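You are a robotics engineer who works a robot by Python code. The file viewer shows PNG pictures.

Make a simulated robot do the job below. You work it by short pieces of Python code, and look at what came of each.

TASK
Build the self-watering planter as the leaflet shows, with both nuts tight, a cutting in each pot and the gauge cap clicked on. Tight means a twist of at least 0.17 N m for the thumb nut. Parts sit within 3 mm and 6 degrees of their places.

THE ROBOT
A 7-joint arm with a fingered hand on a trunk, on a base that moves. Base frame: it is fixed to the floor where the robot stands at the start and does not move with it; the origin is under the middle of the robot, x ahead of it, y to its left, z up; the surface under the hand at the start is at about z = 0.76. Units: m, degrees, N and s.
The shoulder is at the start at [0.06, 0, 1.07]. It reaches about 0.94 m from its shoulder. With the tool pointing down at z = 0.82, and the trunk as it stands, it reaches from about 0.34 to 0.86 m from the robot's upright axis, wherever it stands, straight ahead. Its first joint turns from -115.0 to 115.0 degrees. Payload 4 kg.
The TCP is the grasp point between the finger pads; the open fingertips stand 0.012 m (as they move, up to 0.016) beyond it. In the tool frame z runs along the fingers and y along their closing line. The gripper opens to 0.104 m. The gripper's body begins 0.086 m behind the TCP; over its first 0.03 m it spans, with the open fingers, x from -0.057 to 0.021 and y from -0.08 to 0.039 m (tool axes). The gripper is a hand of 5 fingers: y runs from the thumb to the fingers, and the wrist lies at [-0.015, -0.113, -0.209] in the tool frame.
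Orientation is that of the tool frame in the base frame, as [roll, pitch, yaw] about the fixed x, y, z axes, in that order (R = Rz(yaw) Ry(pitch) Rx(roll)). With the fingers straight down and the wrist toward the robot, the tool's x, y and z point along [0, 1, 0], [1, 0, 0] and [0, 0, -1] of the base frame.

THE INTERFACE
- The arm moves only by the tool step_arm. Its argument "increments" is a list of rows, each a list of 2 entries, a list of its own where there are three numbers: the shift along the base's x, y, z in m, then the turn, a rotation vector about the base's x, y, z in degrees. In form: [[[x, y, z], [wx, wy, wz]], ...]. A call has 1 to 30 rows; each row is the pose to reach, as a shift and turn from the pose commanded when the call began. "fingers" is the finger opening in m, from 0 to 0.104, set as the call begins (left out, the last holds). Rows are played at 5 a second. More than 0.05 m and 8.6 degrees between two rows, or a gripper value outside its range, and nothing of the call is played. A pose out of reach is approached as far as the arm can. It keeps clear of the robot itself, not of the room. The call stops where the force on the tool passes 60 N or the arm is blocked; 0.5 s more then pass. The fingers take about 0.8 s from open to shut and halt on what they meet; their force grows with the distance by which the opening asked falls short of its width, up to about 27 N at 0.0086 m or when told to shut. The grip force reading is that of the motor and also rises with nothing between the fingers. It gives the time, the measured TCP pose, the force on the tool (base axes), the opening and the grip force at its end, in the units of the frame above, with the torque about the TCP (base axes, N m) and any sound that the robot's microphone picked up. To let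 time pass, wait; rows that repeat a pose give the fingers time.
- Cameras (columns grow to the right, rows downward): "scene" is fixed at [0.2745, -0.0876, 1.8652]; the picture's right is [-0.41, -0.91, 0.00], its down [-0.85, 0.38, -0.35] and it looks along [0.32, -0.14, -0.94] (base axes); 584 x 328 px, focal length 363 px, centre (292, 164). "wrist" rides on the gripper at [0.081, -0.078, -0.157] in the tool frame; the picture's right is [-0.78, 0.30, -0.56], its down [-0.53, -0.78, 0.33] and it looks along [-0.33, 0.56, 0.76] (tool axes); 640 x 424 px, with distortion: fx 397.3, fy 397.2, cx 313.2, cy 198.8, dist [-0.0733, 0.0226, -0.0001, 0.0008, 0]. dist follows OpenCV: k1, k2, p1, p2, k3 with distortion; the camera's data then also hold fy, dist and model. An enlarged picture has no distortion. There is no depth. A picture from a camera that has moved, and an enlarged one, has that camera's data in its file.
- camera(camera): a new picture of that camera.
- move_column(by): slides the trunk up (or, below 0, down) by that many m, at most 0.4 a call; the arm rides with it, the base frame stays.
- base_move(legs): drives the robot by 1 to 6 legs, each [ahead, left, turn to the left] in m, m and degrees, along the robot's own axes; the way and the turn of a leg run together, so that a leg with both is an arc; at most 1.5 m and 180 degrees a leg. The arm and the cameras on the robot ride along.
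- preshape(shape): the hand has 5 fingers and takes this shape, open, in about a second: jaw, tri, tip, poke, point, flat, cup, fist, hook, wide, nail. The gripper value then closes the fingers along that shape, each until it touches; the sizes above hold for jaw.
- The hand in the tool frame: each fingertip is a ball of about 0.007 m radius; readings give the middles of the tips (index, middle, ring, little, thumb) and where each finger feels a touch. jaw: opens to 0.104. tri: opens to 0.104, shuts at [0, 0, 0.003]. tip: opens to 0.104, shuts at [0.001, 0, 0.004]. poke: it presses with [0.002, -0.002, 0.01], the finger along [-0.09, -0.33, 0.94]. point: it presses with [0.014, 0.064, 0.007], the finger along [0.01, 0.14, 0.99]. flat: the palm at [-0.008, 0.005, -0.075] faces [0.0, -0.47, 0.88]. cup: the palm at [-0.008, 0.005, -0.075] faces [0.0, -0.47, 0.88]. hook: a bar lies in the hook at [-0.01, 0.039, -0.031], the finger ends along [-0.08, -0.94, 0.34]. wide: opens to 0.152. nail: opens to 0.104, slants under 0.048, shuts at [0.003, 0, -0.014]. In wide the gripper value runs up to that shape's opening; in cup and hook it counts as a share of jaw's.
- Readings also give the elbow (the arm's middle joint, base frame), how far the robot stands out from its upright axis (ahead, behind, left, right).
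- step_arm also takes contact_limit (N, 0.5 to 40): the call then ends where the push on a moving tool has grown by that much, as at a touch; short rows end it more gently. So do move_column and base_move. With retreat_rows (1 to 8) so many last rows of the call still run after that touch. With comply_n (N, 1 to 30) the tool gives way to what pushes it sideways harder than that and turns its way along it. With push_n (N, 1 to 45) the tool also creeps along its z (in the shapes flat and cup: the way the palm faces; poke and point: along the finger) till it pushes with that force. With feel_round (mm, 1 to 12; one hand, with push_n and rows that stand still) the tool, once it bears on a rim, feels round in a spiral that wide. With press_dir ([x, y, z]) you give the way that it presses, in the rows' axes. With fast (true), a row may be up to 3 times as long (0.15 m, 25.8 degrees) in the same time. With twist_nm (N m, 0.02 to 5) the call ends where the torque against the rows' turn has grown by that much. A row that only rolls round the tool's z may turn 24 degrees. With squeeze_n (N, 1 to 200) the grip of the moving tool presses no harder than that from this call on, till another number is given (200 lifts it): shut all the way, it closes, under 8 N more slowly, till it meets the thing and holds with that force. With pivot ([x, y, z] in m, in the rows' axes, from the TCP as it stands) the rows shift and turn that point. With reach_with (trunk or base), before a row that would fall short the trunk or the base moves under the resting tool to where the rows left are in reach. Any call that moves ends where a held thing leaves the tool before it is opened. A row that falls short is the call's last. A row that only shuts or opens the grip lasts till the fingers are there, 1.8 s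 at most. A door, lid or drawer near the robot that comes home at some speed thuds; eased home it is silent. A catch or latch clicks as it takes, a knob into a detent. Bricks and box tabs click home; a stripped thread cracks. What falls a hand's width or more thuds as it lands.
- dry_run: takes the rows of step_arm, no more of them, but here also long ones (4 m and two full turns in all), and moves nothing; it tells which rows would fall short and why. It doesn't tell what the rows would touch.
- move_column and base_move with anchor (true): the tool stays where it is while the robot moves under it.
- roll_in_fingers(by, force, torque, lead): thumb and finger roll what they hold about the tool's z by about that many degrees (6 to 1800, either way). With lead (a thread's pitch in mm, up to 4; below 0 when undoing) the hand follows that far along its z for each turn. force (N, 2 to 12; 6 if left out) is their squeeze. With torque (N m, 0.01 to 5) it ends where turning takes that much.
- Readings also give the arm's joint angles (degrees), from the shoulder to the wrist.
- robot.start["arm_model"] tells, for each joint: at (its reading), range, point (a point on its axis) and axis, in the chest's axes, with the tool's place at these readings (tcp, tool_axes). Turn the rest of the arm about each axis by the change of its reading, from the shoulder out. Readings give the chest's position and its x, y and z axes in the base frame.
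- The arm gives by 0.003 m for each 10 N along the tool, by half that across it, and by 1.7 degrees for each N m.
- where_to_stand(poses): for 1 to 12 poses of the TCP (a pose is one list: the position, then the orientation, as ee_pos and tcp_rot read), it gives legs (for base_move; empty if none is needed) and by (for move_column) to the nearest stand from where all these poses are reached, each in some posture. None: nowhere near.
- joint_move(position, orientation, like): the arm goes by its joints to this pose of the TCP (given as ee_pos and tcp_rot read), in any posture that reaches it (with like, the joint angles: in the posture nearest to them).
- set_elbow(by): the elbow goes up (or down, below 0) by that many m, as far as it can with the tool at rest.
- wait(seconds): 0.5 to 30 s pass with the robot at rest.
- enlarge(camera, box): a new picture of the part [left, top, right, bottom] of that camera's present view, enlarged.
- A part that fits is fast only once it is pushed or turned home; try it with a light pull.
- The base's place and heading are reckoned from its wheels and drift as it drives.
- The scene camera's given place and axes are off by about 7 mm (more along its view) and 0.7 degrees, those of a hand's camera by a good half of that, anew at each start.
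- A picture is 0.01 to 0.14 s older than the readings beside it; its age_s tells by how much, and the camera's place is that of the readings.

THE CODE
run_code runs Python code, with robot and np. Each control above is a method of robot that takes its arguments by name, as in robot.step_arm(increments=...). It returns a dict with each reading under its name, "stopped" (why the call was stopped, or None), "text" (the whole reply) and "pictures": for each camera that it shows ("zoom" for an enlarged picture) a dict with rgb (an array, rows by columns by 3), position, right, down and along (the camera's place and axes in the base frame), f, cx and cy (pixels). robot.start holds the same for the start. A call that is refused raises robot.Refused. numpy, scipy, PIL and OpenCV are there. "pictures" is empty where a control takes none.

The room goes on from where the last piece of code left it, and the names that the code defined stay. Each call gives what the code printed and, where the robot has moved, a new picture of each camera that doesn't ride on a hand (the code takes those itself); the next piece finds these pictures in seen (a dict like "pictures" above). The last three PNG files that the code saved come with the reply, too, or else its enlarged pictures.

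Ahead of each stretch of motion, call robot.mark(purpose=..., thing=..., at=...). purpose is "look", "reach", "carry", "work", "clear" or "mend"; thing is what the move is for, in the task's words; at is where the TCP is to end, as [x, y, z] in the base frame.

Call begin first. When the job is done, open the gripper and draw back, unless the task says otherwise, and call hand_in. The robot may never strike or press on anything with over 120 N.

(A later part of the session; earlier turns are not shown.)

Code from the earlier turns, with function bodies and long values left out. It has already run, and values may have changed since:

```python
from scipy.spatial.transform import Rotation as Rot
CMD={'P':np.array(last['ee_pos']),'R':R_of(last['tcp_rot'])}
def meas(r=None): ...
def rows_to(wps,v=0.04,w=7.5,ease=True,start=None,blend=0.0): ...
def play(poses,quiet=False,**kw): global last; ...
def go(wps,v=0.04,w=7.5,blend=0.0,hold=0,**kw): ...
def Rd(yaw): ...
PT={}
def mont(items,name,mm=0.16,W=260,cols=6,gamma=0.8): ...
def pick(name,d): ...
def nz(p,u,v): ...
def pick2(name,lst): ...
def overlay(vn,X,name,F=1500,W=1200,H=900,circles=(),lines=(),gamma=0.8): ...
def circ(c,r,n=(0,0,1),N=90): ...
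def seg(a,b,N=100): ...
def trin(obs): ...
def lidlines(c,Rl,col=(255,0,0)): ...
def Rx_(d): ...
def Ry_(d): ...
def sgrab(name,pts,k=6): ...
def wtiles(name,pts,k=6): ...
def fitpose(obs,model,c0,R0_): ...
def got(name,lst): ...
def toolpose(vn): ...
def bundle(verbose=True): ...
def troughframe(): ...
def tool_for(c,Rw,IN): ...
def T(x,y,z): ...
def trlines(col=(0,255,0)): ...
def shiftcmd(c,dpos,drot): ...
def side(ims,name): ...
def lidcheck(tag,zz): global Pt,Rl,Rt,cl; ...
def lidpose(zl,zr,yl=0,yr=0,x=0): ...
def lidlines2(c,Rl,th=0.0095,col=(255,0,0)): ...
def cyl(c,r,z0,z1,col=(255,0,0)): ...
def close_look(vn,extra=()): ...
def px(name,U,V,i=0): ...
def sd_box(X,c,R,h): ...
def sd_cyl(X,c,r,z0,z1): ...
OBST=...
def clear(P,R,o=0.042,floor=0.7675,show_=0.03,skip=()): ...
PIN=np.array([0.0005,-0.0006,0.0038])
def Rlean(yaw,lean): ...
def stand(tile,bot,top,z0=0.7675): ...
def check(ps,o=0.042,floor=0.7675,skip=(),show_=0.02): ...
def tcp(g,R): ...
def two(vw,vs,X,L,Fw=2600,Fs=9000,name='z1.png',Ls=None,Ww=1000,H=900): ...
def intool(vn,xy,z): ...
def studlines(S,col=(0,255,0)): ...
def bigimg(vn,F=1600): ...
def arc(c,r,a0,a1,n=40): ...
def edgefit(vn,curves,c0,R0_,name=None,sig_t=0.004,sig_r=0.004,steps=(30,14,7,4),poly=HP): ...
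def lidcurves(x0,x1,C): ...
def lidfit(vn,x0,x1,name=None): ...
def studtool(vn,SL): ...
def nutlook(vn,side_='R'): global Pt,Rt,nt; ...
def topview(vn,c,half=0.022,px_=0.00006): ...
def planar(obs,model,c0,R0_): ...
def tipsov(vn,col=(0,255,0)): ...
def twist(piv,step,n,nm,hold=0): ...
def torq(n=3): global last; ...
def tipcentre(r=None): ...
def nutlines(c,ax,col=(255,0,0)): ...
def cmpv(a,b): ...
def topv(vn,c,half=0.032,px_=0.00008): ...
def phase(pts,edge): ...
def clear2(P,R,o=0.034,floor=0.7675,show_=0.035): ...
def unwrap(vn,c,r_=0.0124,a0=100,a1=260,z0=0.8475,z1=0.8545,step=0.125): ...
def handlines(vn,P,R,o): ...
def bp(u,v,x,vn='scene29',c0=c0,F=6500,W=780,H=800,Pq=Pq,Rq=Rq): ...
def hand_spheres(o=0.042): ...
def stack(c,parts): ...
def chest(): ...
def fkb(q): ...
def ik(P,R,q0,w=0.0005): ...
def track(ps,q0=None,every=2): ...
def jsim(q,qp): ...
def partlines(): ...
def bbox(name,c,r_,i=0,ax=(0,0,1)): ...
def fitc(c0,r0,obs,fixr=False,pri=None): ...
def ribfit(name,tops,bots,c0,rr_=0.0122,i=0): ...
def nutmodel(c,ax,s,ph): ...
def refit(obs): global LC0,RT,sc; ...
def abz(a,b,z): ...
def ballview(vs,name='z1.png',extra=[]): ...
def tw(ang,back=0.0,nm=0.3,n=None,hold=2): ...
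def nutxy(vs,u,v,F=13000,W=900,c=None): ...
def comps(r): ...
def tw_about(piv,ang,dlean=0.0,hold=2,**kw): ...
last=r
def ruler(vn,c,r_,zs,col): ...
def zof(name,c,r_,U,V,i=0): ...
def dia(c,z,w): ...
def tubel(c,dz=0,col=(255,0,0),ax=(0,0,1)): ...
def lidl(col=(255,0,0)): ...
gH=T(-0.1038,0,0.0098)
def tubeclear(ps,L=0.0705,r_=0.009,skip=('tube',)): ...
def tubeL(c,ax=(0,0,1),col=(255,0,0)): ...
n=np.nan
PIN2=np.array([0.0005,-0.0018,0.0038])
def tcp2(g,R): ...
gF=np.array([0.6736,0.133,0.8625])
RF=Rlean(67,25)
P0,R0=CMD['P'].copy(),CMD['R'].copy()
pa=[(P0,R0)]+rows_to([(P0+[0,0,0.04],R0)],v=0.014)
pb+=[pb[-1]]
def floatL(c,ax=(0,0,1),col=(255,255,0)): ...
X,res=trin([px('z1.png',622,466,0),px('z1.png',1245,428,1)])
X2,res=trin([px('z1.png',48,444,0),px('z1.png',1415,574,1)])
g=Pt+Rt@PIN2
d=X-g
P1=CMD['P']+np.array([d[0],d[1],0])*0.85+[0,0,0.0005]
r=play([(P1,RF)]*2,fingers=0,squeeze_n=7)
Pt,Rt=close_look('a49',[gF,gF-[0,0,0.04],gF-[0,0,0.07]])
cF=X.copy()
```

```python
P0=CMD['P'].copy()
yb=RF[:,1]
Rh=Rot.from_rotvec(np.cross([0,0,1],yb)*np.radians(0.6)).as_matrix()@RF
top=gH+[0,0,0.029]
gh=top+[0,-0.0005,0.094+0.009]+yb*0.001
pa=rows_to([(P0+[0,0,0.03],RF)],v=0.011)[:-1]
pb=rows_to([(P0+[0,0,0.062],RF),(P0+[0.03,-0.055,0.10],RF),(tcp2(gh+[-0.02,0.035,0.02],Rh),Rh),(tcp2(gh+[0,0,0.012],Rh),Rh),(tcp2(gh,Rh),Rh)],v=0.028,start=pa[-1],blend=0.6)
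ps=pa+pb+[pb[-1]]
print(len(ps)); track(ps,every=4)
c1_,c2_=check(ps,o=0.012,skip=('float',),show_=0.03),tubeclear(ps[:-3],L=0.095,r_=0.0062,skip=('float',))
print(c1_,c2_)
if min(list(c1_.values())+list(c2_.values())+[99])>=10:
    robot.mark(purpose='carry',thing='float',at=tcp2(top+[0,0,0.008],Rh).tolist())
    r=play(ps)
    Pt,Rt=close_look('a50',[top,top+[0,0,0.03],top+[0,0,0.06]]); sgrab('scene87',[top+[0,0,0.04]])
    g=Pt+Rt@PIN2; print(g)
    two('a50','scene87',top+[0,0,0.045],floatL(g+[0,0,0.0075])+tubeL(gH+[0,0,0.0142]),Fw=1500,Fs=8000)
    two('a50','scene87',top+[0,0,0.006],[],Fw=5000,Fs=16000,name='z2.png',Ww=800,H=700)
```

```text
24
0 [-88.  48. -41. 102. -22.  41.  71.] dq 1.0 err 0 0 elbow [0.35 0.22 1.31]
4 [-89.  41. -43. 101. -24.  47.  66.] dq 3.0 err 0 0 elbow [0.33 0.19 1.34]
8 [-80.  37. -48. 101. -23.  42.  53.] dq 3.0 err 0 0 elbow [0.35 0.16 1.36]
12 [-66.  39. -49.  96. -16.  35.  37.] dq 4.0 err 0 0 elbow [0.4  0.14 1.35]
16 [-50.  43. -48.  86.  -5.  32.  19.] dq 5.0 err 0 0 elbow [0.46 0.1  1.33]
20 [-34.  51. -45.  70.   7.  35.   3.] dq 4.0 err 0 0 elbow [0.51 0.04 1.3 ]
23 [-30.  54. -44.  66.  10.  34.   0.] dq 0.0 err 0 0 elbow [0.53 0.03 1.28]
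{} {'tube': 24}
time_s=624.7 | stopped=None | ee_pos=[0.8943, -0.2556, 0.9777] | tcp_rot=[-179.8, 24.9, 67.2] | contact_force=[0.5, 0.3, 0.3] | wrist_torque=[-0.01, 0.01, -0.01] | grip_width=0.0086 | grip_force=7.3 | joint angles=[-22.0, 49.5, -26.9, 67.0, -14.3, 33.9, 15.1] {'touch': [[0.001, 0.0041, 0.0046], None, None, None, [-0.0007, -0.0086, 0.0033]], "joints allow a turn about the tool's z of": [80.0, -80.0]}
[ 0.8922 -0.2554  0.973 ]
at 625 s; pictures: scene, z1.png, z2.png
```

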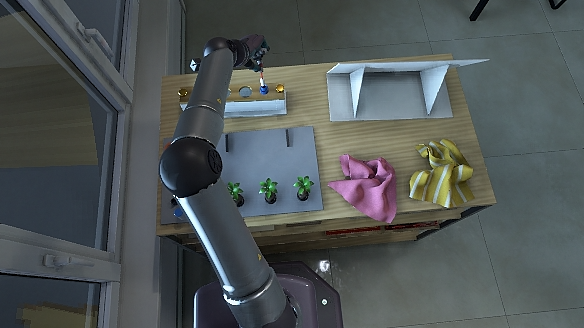

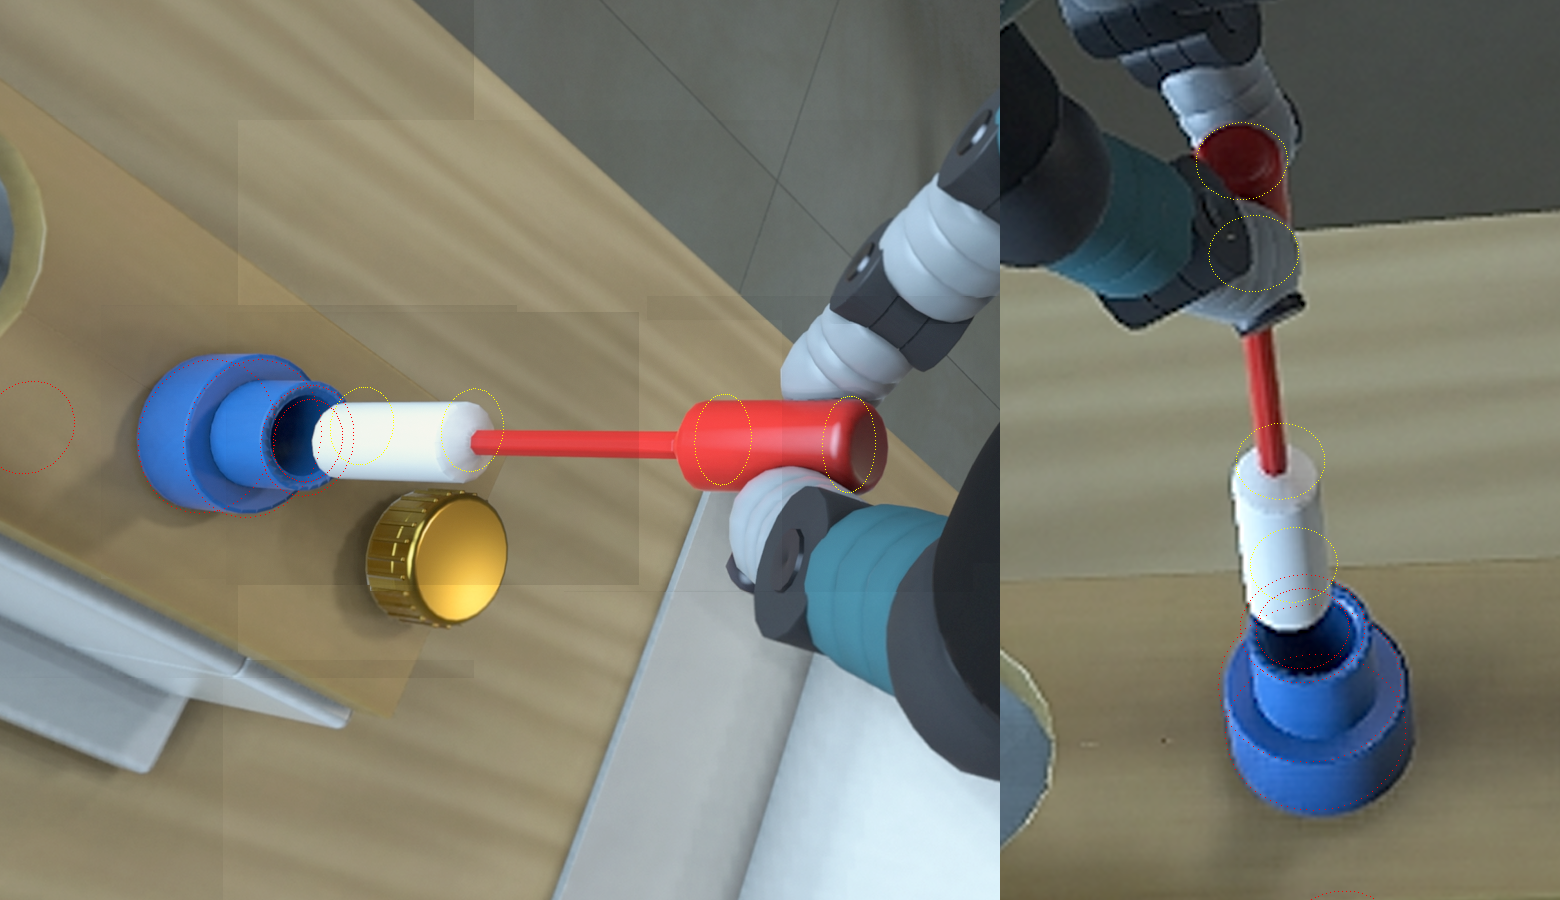

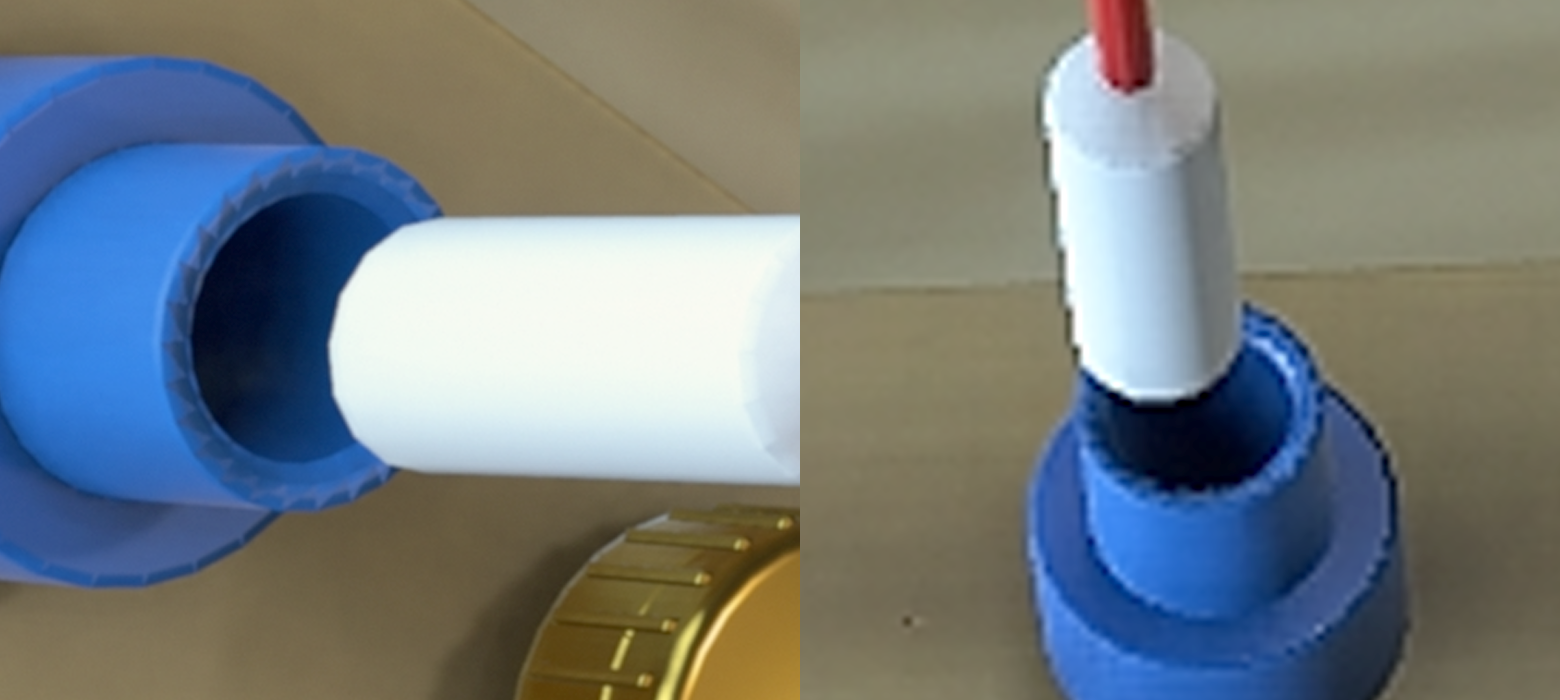

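```python
xf,res=trin([px('z2.png',432,344,0),px('z2.png',1158,335,1)]); print('foot',xf,res)
xm=fitc(top,0.0088,[('z2.png',0,(166,n,148,511)),('z2.png',1,(1079,1322,n,499))])
xs,res=trin([px('z1.png',477,442,0),px('z1.png',1273,469,1)]); print('stem root',xs,res)
xt,res=trin([px('z1.png',868,446,0),px('z1.png',1238,150,1)]); print('head',xt,res)
ax=xt-xf; print('len',np.linalg.norm(ax),'tilt',np.degrees(ax[:2]/ax[2]),np.degrees((xt-xs)[:2]/(xt-xs)[2]),'foot-mouth',(xf-xm[:3])*1000)
print(xf-(xt+(xs-xt)*(xf[2]-xt[2])/(xs[2]-xt[2])))
```

```text
foot [ 0.8894 -0.2534  0.8802] [0.43, 0.43]
[ 0.8904 -0.2561  0.8686  0.0089] res mm [ 0.1  0.   0.1 -0.1 -0.1  0.1  0.   0.1  0. ]
stem root [ 0.8901 -0.2537  0.9112] [0.34, 0.34]
head [ 0.892 -0.255  0.981] [0.02, 0.02]
len 0.10087160525666779 tilt [ 1.5031 -0.8932] [ 1.5812 -1.0806] foot-mouth [-1.0126  2.6534 11.5614]
[ 0.0001 -0.0003  0.    ]
at 625 s; pictures: none, as the robot has not moved
```

```python
P1,R1=shiftcmd(xf,np.array([0.0010,-0.0026,-0.0065]),[-0.9,-1.5,0])
r=go([(P1,R1)],v=0.005,hold=1,contact_limit=2)
Pt,Rt=close_look('a51',[top,top+[0,0,0.03],top+[0,0,0.06]]); sgrab('scene88',[top+[0,0,0.04]])
print(Pt-CMD['P'])
two('a51','scene88',top+[0,0,0.004],[],Fw=5000,Fs=16000,name='z2.png',Ww=800,H=700)
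```

```text
time_s=625.6 | stopped=None | ee_pos=[0.8906, -0.2584, 0.9694] | tcp_rot=[178.8, 25.0, 66.5] | contact_force=[0.6, 0.5, 0.4] | wrist_torque=[-0.04, 0.02, -0.02] | grip_width=0.0086 | grip_force=6.9 | joint angles=[-23.2, 49.5, -28.4, 69.3, -15.0, 31.0, 16.9] {'touch': [[0.0008, 0.0038, 0.0038], None, None, None, [0.0002, -0.0084, 0.0029]], "joints allow a turn about the tool's z of": [90.0, -90.0]}
[ 0.0013 -0.0005 -0.0013]
at 626 s; pictures: scene, z2.png
```

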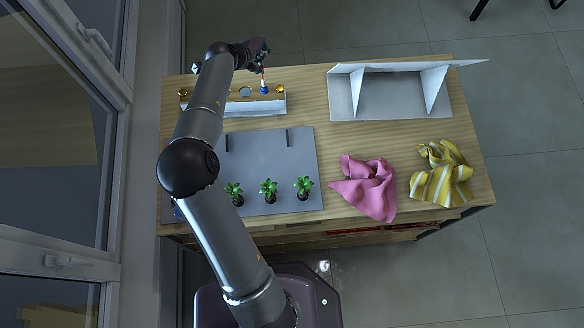

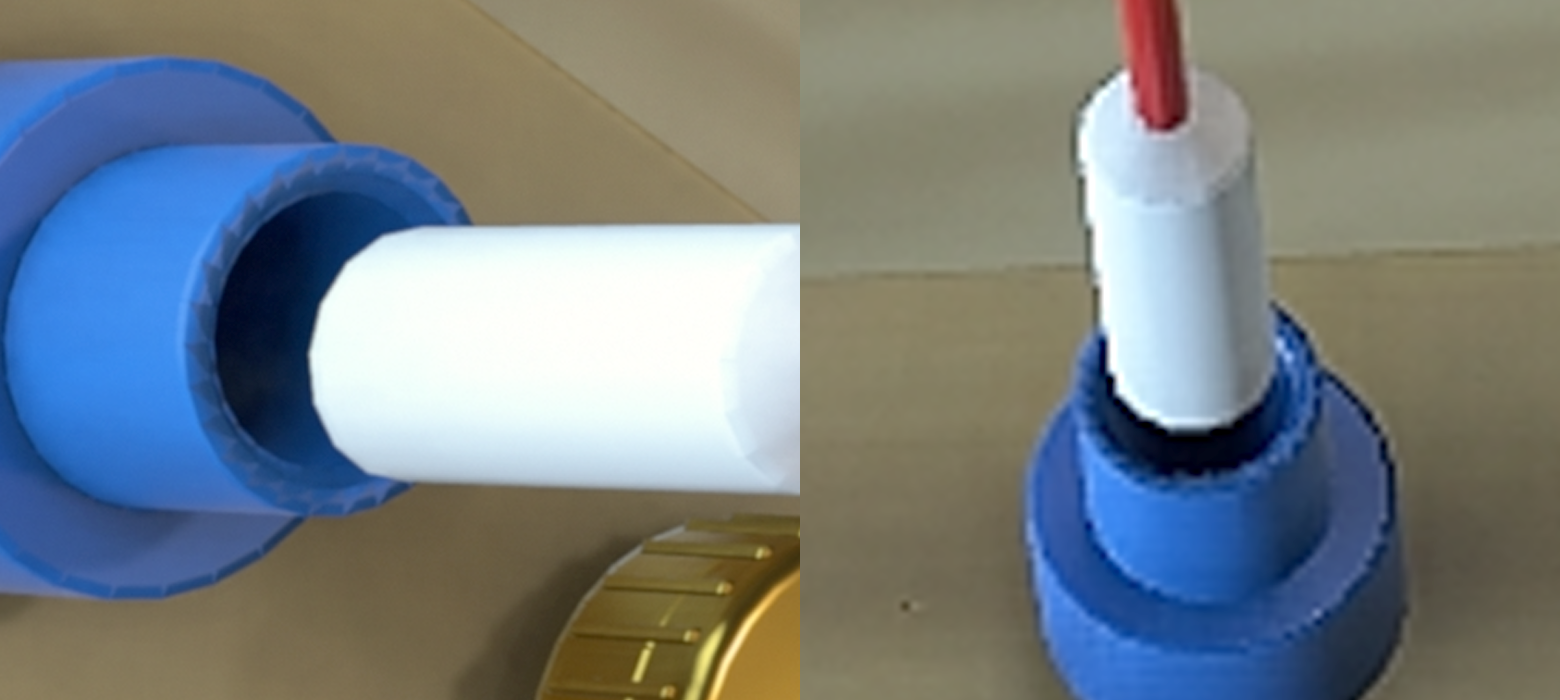

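```python
xf,res=trin([px('z2.png',412,354,0),px('z2.png',1191,366,1)]); print('foot',xf,res)
xm=fitc(top,0.0088,[('z2.png',0,(189,n,144,516)),('z2.png',1,(1077,1320,n,486))])
print((xf-xm[:3])*1000)
```

```text
foot [ 0.8889 -0.2555  0.8739] [0.61, 0.61]
[ 0.8905 -0.2562  0.8684  0.0089] res mm [-0.1  0.   0.1 -0.1 -0.1  0.1  0.  -0.1  0. ]
[-1.577   0.6524  5.4125]
at 626 s; pictures: none, as the robot has not moved
```

```python
P0=CMD['P']+[0.0013,-0.0006,0]; R1=CMD['R'].copy()
dz=[0.0005,0.002,0.004,0.007,0.010,0.014]+list(np.arange(0.019,0.080,0.005))+[0.083,0.086,0.088,0.090,0.091]
r=play([(P0-[0,0,d],R1) for d in dz],contact_limit=2)
print('went',P0[2]-meas()[0][2])
Pt,Rt=close_look('a52',[top]); sgrab('scene89',[top])
two('a52','scene89',top+[0,0,0.0],tubeL(gH+[0,0,0.0132]),Fw=2600,Fs=12000)
```

```text
time_s=631.0 | stopped=stopped in row 24: the force on the tool changed by as much as was asked; the commanded pose now lies on the row's line, as far along as the tool got | ee_pos=[0.8922, -0.2561, 0.8817] | tcp_rot=[178.9, 25.0, 66.5] | contact_force=[0.5, -0.8, 1.0] | wrist_torque=[0.0, 0.0, 0.01] | grip_width=0.0086 | grip_force=6.7 | joint angles=[-24.6, 58.4, -30.7, 71.0, -14.8, 22.4, 22.9] {'touch': [[0.001, 0.0042, 0.0043], None, None, None, [0.0004, -0.0084, 0.0035]], "joints allow a turn about the tool's z of": [90.0, -90.0], 'stopped in row 24': "the force on the tool changed by as much as was asked; the commanded pose now lies on the row's line, as far along as the tool got"}
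went 0.08916118355276292
at 631 s; pictures: scene, z1.png
```

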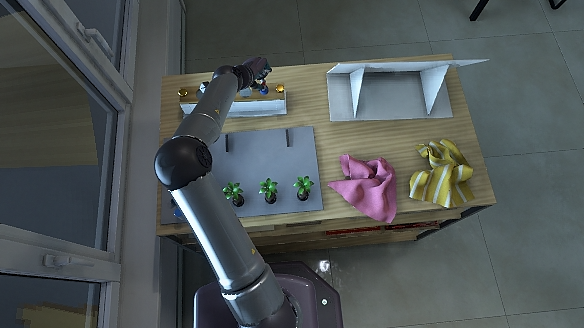

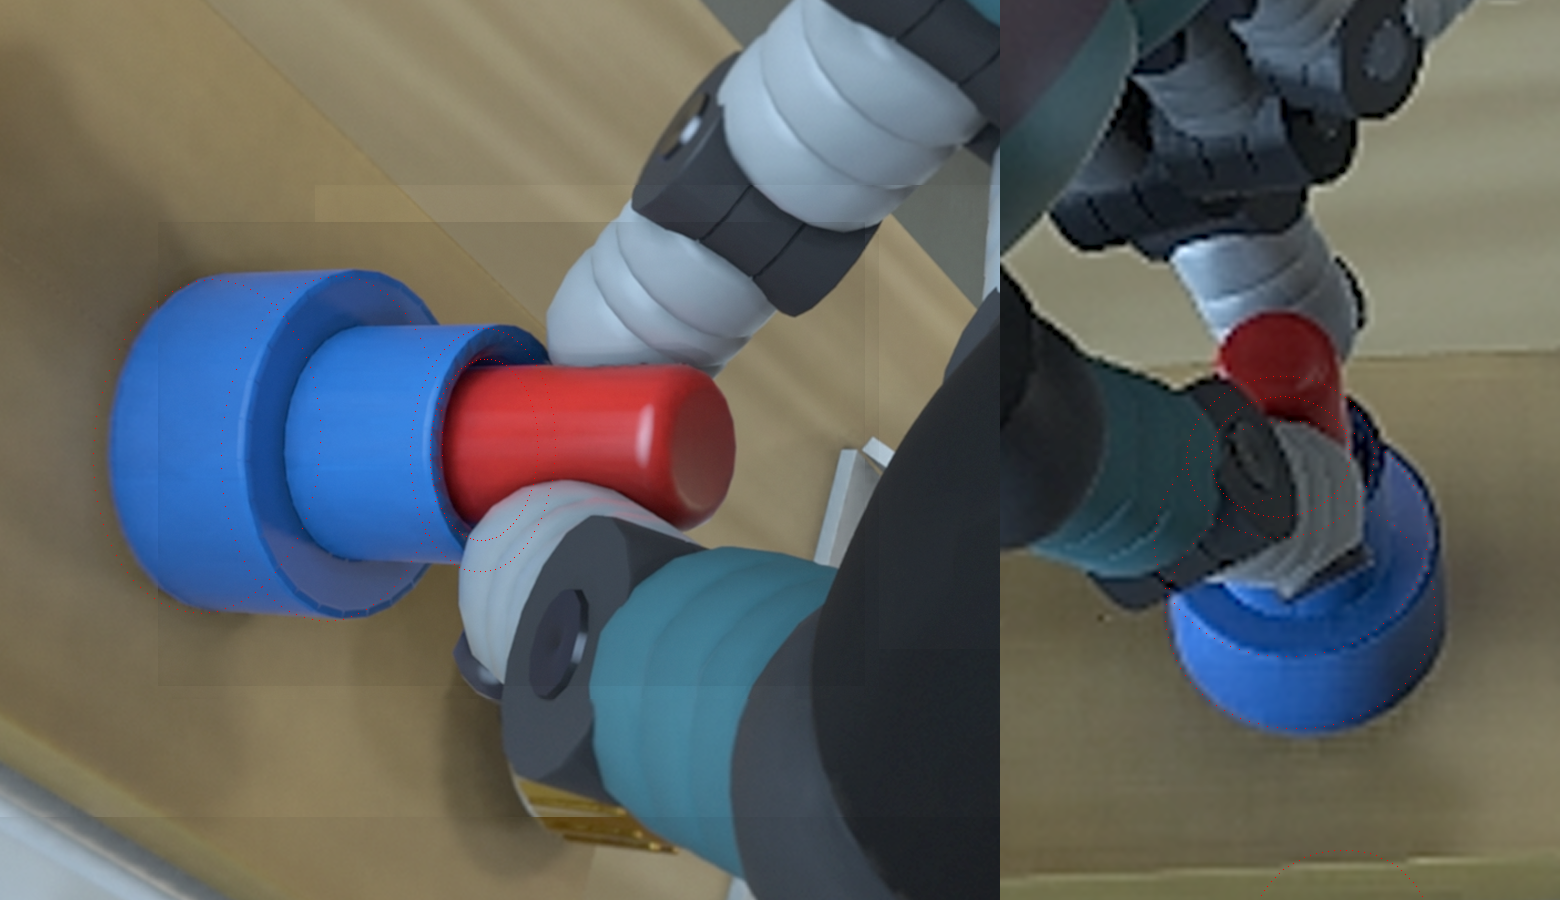

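```python
gH2=np.array([0.8904,-0.2560,0.8417])
OBST['float']=stack(gH2,[(0.006,0.86,0.887)])
OBST['hF']=stack(PT['float'],[(0.0115,0.767,0.786)]); OBST['hT']=stack(PT['tube'],[(0.0145,0.767,0.79)])
gC=np.array([0.6234,0.1254,0.8035])
qa=np.array([-88.,49,-40.7,102,-22.7,40,71.6]); qb=np.array(last['joint angles'])
for yaw,lean in ((67,25),(67,15),(67,10),(60,10),(55,10),(55,5),(50,0),(75,12)):
    R=Rlean(yaw,lean)
    q,e,a,el=ik(tcp2(gC,R),R,qa); q2,e2,a2,el2=ik(tcp2(gH2+[0,0,0.05],R),R,qb)
    print(yaw,lean,q.round(0),el.round(2),clear(tcp2(gC,R),R,0.046,show_=0.03),q2.round(0))
overlay('a49',PT['cap']-[0,0,0.02],'z1.png',F=2500,W=900,H=600,lines=[(circ([0.6237,0.1254,z],0.0128),(255,0,0)) for z in (0.767,0.812)])
```

```text
67 25 [-92.  54. -39. 109. -24.  33.  82.] [0.34 0.24 1.28] {'cap': 9, 'hF': 18, 'hT': 22} [-24.  57. -30.  69. -13.  26.  20.]
67 15 [-93.  52. -42. 116. -23.  21.  86.] [0.33 0.24 1.29] {'cap': 9, 'hF': 18, 'hT': 22} [-18.  54. -24.  71.  -1.  22.   9.]
67 10 [-94.  51. -44. 119. -22.  14.  87.] [0.32 0.24 1.29] {'cap': 9, 'hF': 18, 'hT': 22} [-14.  53. -21.  71.   6.  21.   2.]
60 10 [-93.  51. -42. 116. -19.  20.  90.] [0.33 0.24 1.29] {'cap': 9, 'hF': 20, 'hT': 19} [-17.  55. -25.  70.   2.  24.  14.]
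55 10 [-92.  52. -41. 115. -17.  24.  91.] [0.33 0.24 1.29] {'cap': 9, 'hF': 23, 'hT': 18} [-19.  56. -28.  69.   0.  27.  22.]
55 5 [-94.  51. -43. 118. -16.  18.  93.] [0.33 0.24 1.3 ] {'cap': 9, 'hF': 23, 'hT': 18} [-17.  54. -25.  70.   6.  24.  17.]
50 0 [-95.  52. -45. 120. -13.  15.  98.] [0.32 0.24 1.29] {'cap': 8, 'hF': 25, 'hT': 16} [-16.  54. -25.  71.   9.  24.  20.]
75 12 [-96.  52. -45. 121. -24.   9.  82.] [0.32 0.24 1.29] {'cap': 9, 'hF': 15, 'hT': 26} [-11.  52. -16.  72.   8.  19. -10.]
at 631 s; pictures: z1.png
```

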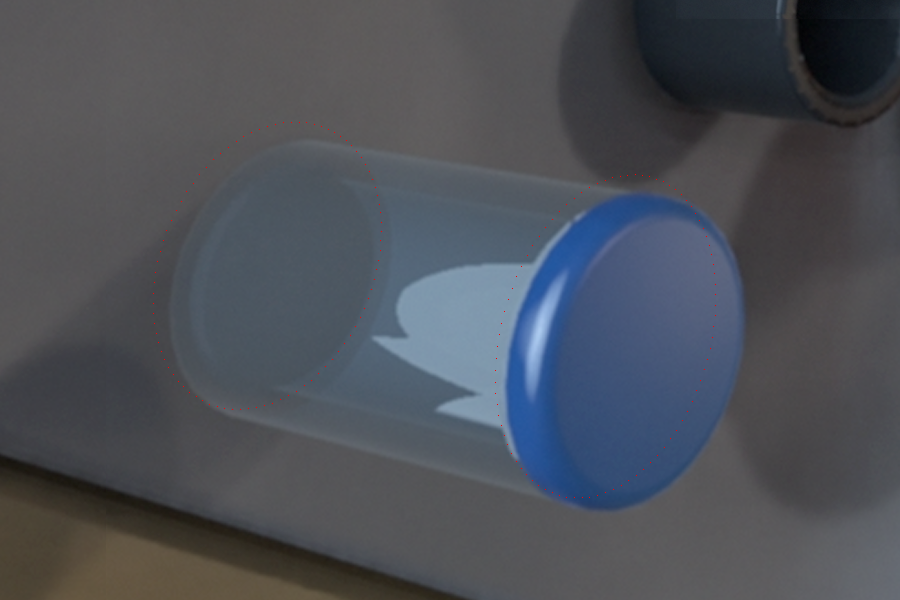

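```python
gC=np.array([0.6227,0.1255,0.8055]); RC=Rlean(60,12)
P0,R0=CMD['P'].copy(),CMD['R'].copy()
pa=[(P0,R0)]*2+rows_to([(P0+[0,0,0.026],R0)],v=0.013)
pb=rows_to([(P0+[-0.03,0.05,0.04],Rlean(65,23)),(tcp2(gC+[0.03,-0.04,0.075],RC),RC),(tcp2(gC+[0,0,0.04],RC),RC),(tcp2(gC+[0,0,0.0],RC),RC)],v=0.033,start=pa[-1],blend=0.6)
pb=pb[:-1]+[((pb[-2][0]+2*pb[-1][0])/3,RC),pb[-1],pb[-1]]
track(pa+pb,every=4); cc=check(pa[3:]+pb,o=0.046,show_=0.03); print(cc)
for p,R in pb[-6:]: print((p+R@PIN).round(3),clear(p,R,0.046))
if min(cc.values())>=7:
    robot.mark(purpose='clear',thing='float',at=pa[-1][0].tolist())
    r=play(pa,fingers=0.046)
    if not r['stopped']:
        robot.mark(purpose='reach',thing='gauge cap',at=tcp2(gC,RC).tolist())
        r=play(pb)
    Pt,Rt=close_look('a53',[gC,gC-[0,0,0.03]]); sgrab('scene90',[gC,gH])
    def capL(c,col=(255,255,0)): return [(circ(c-[0,0,dz],0.0128),col) for dz in (0.002,0.047)]
    two('a53','scene90',gC-[0,0,0.01],capL(np.array([gC[0],gC[1],0.815]))+tipsov('a53'),Fw=2200,Fs=8000)
    print(Pt+Rt@PIN2)
    overlay('scene90',gH+[0,0,0.02],'z2.png',F=12000,W=800,H=600,lines=tubeL(gH2+[0,0,0.0132]))
```

```text
0 [-24.  59. -31.  70. -14.  23.  23.] dq 1.0 err 0 0 elbow [0.55 0.   1.26]
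4 [-24.  56. -30.  70. -14.  25.  21.] dq 1.0 err 0 0 elbow [0.54 0.   1.27]
8 [-34.  48. -32.  82. -18.  26.  31.] dq 5.0 err 0 0 elbow [0.51 0.04 1.31]
12 [-51.  41. -35. 101. -30.  24.  55.] dq 6.0 err 0 0 elbow [0.45 0.09 1.34]
16 [-67.  35. -34. 112. -40.  28.  80.] dq 6.0 err 0 0 elbow [0.39 0.12 1.36]
20 [-80.  38. -28. 116. -43.  33. 102.] dq 5.0 err 0 0 elbow [0.36 0.16 1.35]
24 [-81.  45. -27. 115. -45.  29. 109.] dq 0.0 err 0 0 elbow [0.37 0.19 1.32]
{'float': 16, 'tube': 20, 'cap': 9, 'hF': 22, 'hT': 21}
[0.644 0.098 0.869] {}
[0.629 0.118 0.85 ] {}
[0.624 0.125 0.822] {'cap': 12}
[0.624 0.125 0.811] {'cap': 9, 'hF': 26, 'hT': 24}
[0.624 0.125 0.806] {'cap': 9, 'hF': 22, 'hT': 21}
[0.624 0.125 0.806] {'cap': 9, 'hF': 22, 'hT': 21}
time_s=633.5 | stopped=None | ee_pos=[0.8919, -0.2571, 0.9086] | tcp_rot=[178.8, 25.0, 66.5] | contact_force=[0.6, 0.2, 0.0] | wrist_torque=[-0.02, -0.01, 0.0] | grip_width=0.0463 | grip_force=0.1 | joint angles=[-24.1, 55.7, -30.0, 70.7, -14.9, 24.8, 21.1] {"joints allow a turn about the tool's z of": [90.0, -90.0]}
time_s=637.9 | stopped=None | ee_pos=[0.624, 0.1228, 0.8105] | tcp_rot=[179.5, 12.3, 60.2] | contact_force=[0.5, -1.1, 0.0] | wrist_torque=[0.0, 0.01, 0.01] | grip_width=0.0463 | grip_force=0.1 | joint angles=[-97.9, 55.1, -48.2, 115.6, -4.1, 21.7, 75.4] {"joints allow a turn about the tool's z of": [160.0, -70.0]}
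[0.6234 0.1251 0.8079]
at 638 s; pictures: scene, z1.png, z2.png
```

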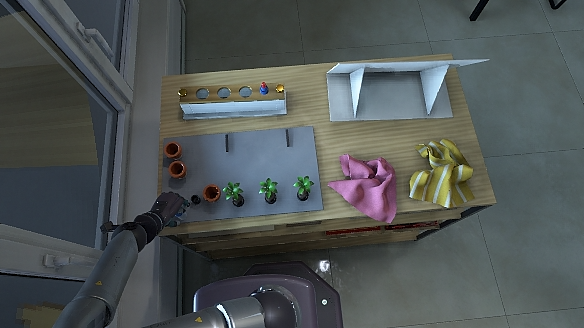

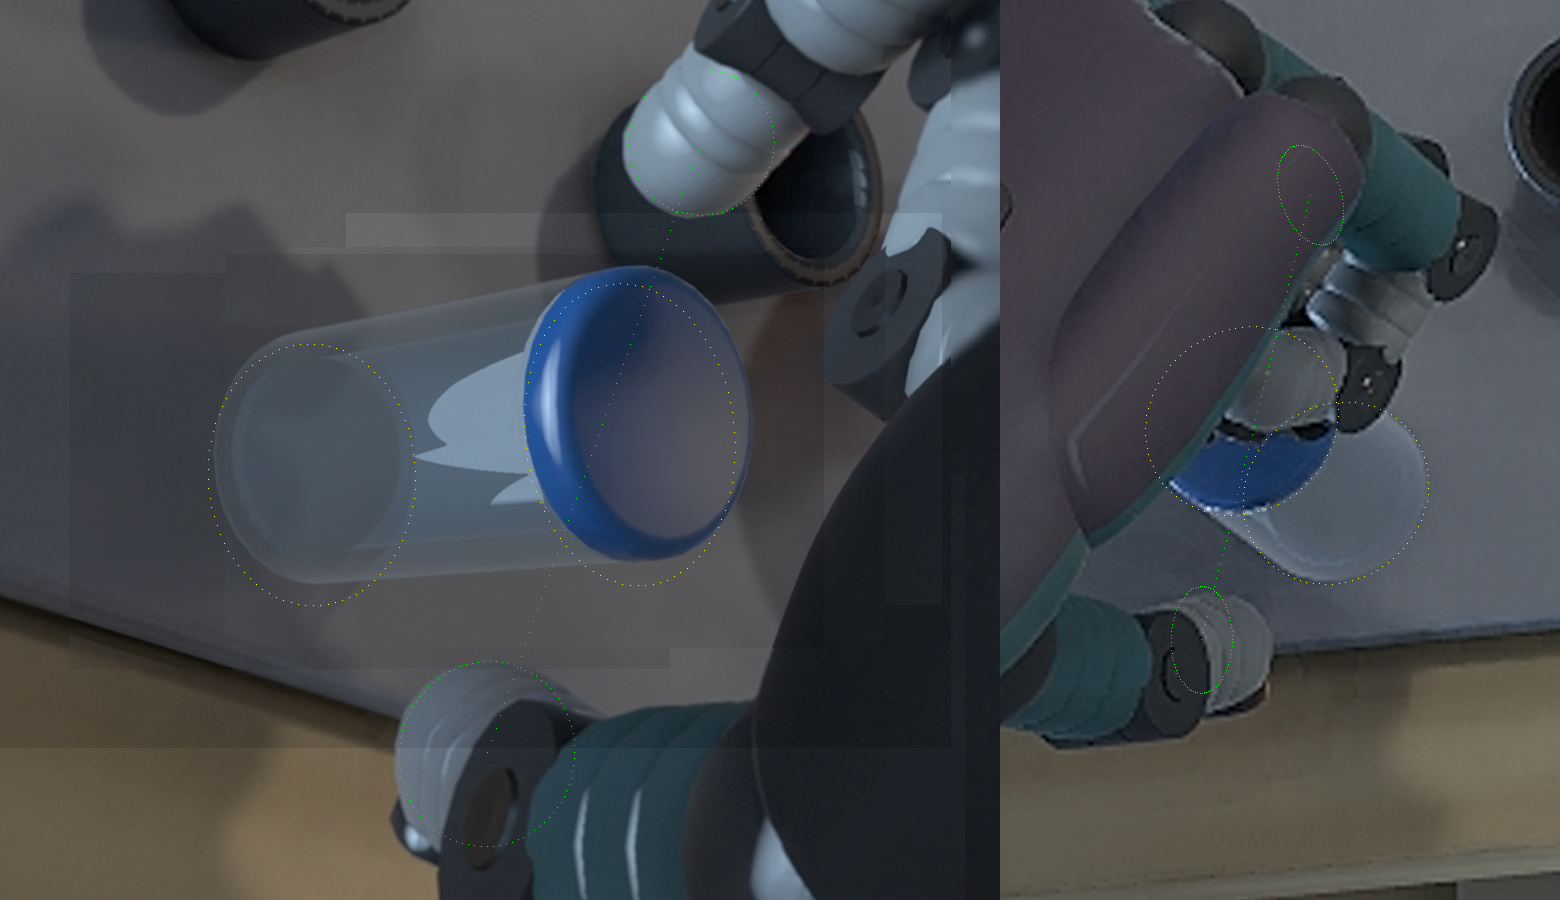

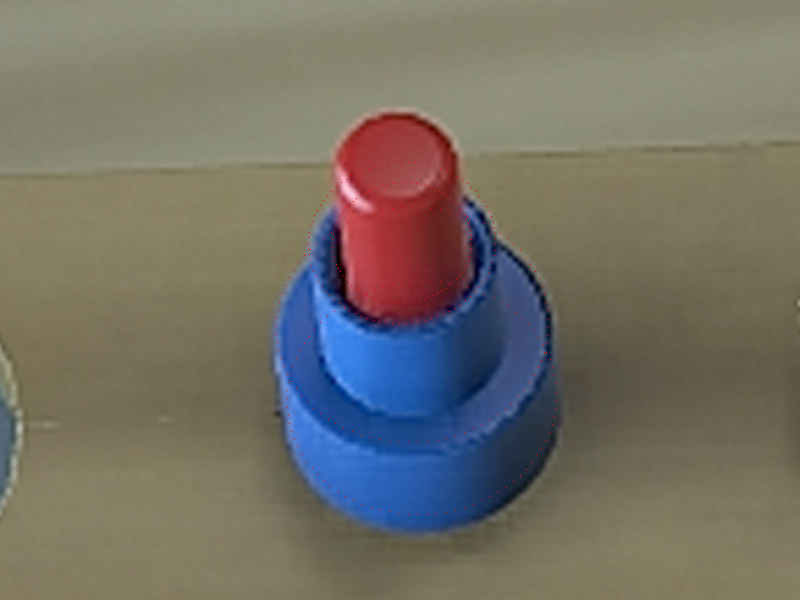

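```python
xt=fitc(gC+[0,0,0.008],0.0126,[('z1.png',0,(524,752,265,560)),('z1.png',1,(n,1336,n,513))])
xb=fitc(gC-[0,0,0.038],0.0126,[('z1.png',0,(214,n,331,583)),('z1.png',1,(n,1426,n,581))])
g=Pt+Rt@PIN2; yb=Rt[:,1]; lat=np.cross(yb,[0,0,1])
for x in (xt,xb):
    d=x[:3]-g; print(d@yb*1000,d@lat*1000,d[2]*1000)
print(Pt-CMD['P'],meas()[0]-CMD['P'],last['fingertips'])
```

```text
[0.6242 0.1257 0.8141 0.0132] res mm [ 0.3 -0.6 -0.4  1.1  0.  -0.1  0.  -0.8  0.1]
[0.6241 0.1255 0.7683 0.0127] res mm [-0.3  0.   0.1  0.8  0.  -0.1  0.  -0.9  0. ]
0.46587935423324467 -0.891188270658838 6.144732723008195
-0.003228395150509688 -0.637631745807274 -39.672509198194206
[ 0.0007 -0.0003  0.0024] [-0.0004 -0.0021  0.0012] [[-0.0001, 0.0299, 0.0043], [-0.01, -0.0041, -0.0473], [-0.0252, -0.0068, -0.0548], [-0.0367, -0.0084, -0.0623], [0.0006, -0.0314, 0.0028]]
at 638 s; pictures: none, as the robot has not moved
```

```python
P1=CMD['P']-lat*0.0008+yb*0.0003+[0,0,-0.0025]; P1[2]=CMD['P'][2]-0.0025
r=play([(P1,RC)],quiet=True)
r=play([(P1,RC)]*2,fingers=0,squeeze_n=9)
print(r['fingertips'])
Pt,Rt=close_look('a54',[gC,gC-[0,0,0.03]]); sgrab('scene91',[gC])
cC=np.array([0.6241,0.1256,0.8155])
two('a54','scene91',gC-[0,0,0.01],capL(cC)+tipsov('a54'),Fw=2200,Fs=8000)
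print(Pt+Rt@PIN2)
```

```text
time_s=640.4 | stopped=None | ee_pos=[0.6252, 0.1233, 0.8077] | tcp_rot=[179.5, 12.3, 60.2] | contact_force=[-0.3, -0.5, 0.3] | wrist_torque=[-0.02, 0.03, 0.01] | grip_width=0.0217 | grip_force=9.1 | joint angles=[-97.6, 55.6, -47.9, 115.4, -3.9, 21.5, 75.5] {'mean force': [0.07, 0.02, 0.35], 'touch': [[0.0004, 0.0084, 0.003], None, None, None, [-0.001, -0.0145, 0.0032]], "joints allow a turn about the tool's z of": [160.0, -70.0]}
[[0.0004, 0.0138, 0.0028], [-0.0072, -0.0027, -0.0523], [-0.025, -0.0072, -0.0621], [-0.0346, -0.0089, -0.0665], [0.0001, -0.0212, 0.003]]
[0.6228 0.1245 0.8029]
at 640 s; pictures: scene, z1.png
```

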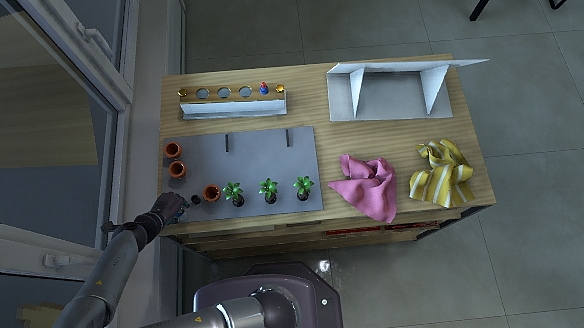

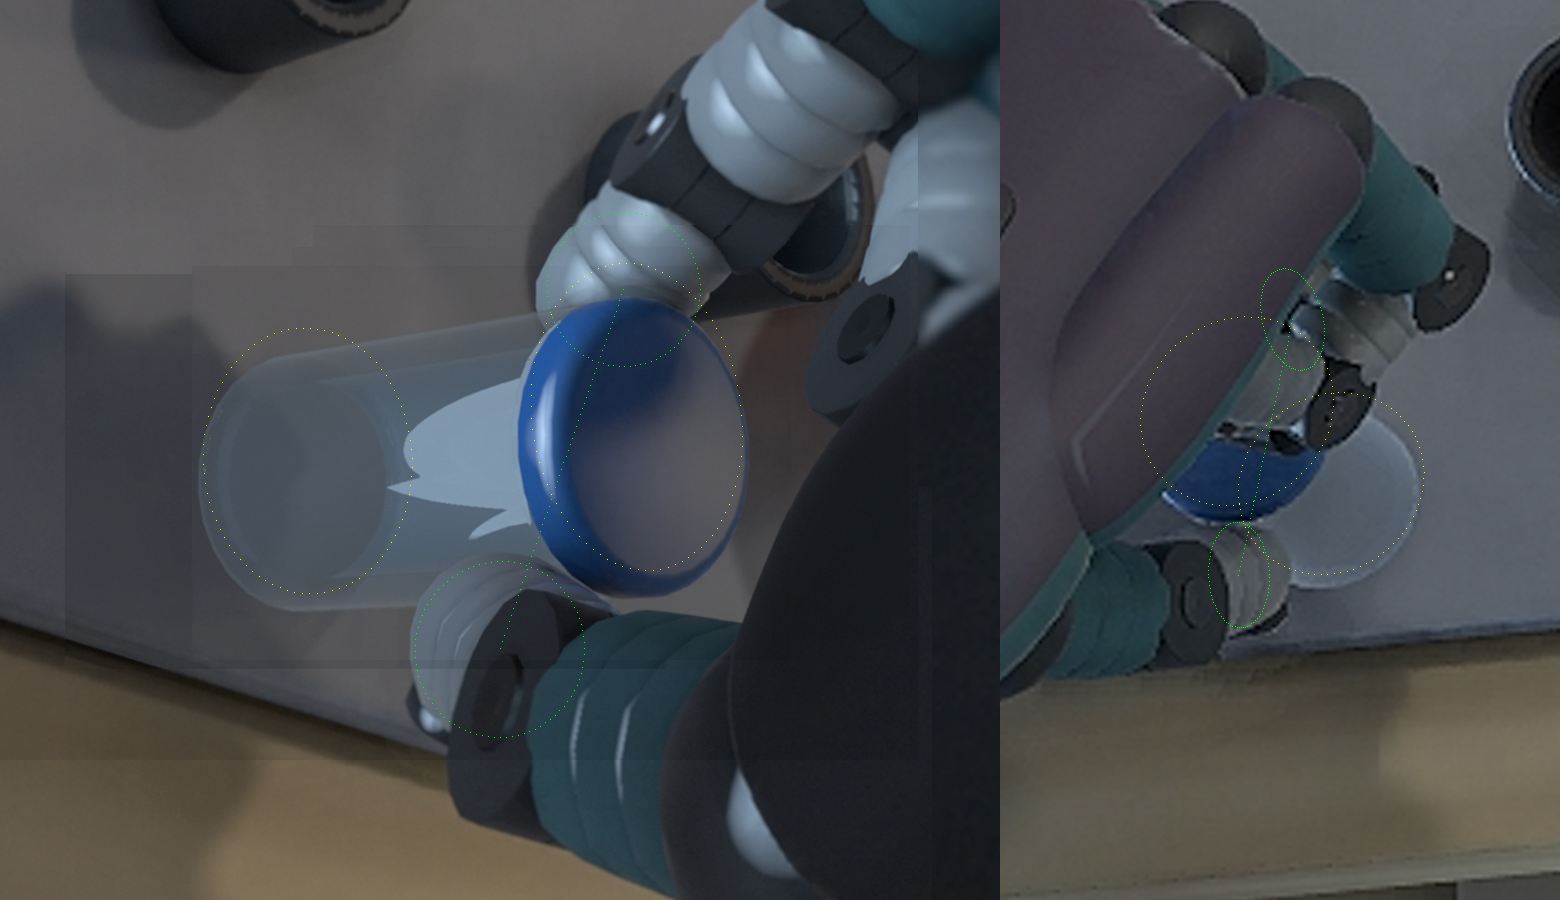

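```python
r=play([(CMD['P'],CMD['R'])]*3,fingers=0,squeeze_n=20)
print(r['fingertips'])
Pt,Rt=close_look('a55',[gC,gC-[0,0,0.03]]); sgrab('scene92',[gC])
two('a55','scene92',gC-[0,0,0.01],capL(cC)+tipsov('a55'),Fw=2200,Fs=8000)
print(Pt+Rt@PIN2)
```

```text
time_s=641.3 | stopped=None | ee_pos=[0.6252, 0.1233, 0.8077] | tcp_rot=[179.5, 12.3, 60.2] | contact_force=[0.5, 0.1, -1.1] | wrist_torque=[0.0, -0.01, 0.01] | grip_width=0.0181 | grip_force=20.2 | joint angles=[-97.6, 55.6, -47.9, 115.4, -3.9, 21.5, 75.5] {'mean force': [0.23, -0.08, -0.16], 'touch': [[0.0007, 0.0104, 0.0029], None, None, None, [-0.0013, -0.0154, 0.0026]], "joints allow a turn about the tool's z of": [160.0, -70.0]}
[[-0.0004, 0.0124, 0.0036], [-0.0082, -0.003, -0.0593], [-0.0253, -0.0052, -0.065], [-0.0357, -0.0063, -0.0697], [-0.0002, -0.0201, 0.0023]]
[0.6228 0.1245 0.8029]
at 641 s; pictures: scene, z1.png
```

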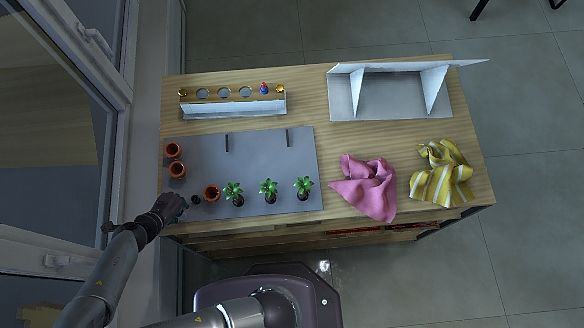

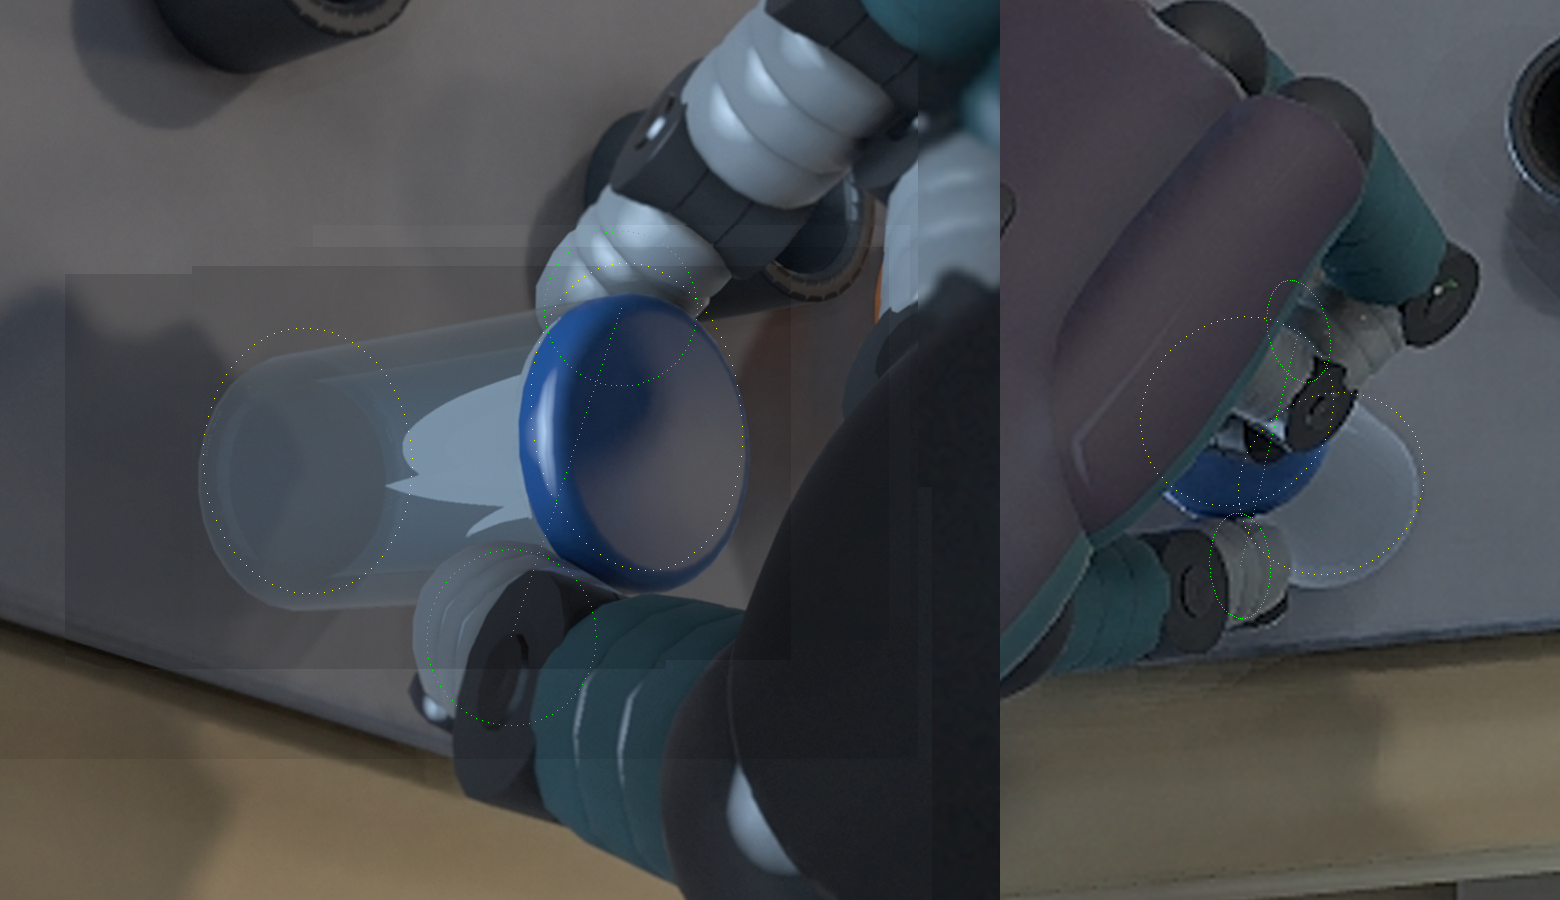

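```python
P0=CMD['P'].copy()
PINC=np.array([0.0,-0.0035,0.0035])
gh=np.array([gH2[0],gH2[1],0.886+0.008+0.037])
ph=gh-RC@PINC
pb=rows_to([(P0+[0,0,0.05],RC),(P0+[0.035,-0.045,0.095],RC),(ph+[-0.022,0.033,0.018],RC),(ph+[0,0,0.012],RC),(ph,RC)],v=0.028,blend=0.6)
ps=[((P0*0.6+pb[0][0]*0.4),RC)]+pb+[pb[-1]]
print(len(ps)); track(ps,every=4)
c1_,c2_=check(ps,o=0.026,skip=('cap',),show_=0.03),tubeclear(ps[:-3],L=0.037,r_=0.013,skip=('cap',))
print(c1_,c2_)
if min(list(c1_.values())+list(c2_.values())+[99])>=10:
    robot.mark(purpose='carry',thing='gauge cap',at=(ph-[0,0,0.039]).tolist())
    r=play(ps)
    Pt,Rt=close_look('a56',[top,top+[0,0,0.025],top+[0,0,0.05]]); sgrab('scene93',[top+[0,0,0.03]])
    g=Pt+Rt@PINC; print(g)
    two('a56','scene93',top+[0,0,0.025],capL(g+[0,0,0.0115])+tubeL(gH2+[0,0,0.0132]),Fw=2000,Fs=10000)
```

```text
23
0 [-97.  55. -48. 115.  -3.  22.  75.] dq 1.0 err 0 0 elbow [0.31 0.25 1.28]
4 [-96.  44. -55. 116.  -7.  27.  67.] dq 4.0 err 0 0 elbow [0.31 0.21 1.33]
8 [-80.  41. -56. 112.  -3.  23.  48.] dq 5.0 err 0 0 elbow [0.36 0.18 1.34]
12 [-61.  42. -52. 103.   7.  22.  27.] dq 5.0 err 0 0 elbow [0.43 0.13 1.34]
16 [-43.  47. -47.  88.  18.  25.   9.] dq 4.0 err 0 0 elbow [0.49 0.08 1.32]
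20 [-28.  56. -45.  69.  27.  32.  -2.] dq 5.0 err 0 0 elbow [0.54 0.02 1.27]
22 [-27.  57. -44.  68.  27.  32.  -2.] dq 0.0 err 0 0 elbow [0.54 0.02 1.27]
{'hF': 26, 'hT': 28} {'float': 18, 'tube': 29, 'hF': 25}
time_s=646.2 | stopped=None | ee_pos=[0.8938, -0.2589, 0.9333] | tcp_rot=[179.6, 12.3, 60.2] | contact_force=[0.0, -0.1, 0.5] | wrist_torque=[-0.02, 0.0, 0.03] | grip_width=0.018 | grip_force=19.7 | joint angles=[-17.5, 51.3, -24.1, 69.0, -4.4, 28.5, 17.5] {'touch': [[0.0011, 0.0094, 0.0027], None, None, None, [-0.0008, -0.0151, 0.0027]], "joints allow a turn about the tool's z of": [80.0, -90.0]}
[ 0.8906 -0.2575  0.9306]
at 646 s; pictures: scene, z1.png
```

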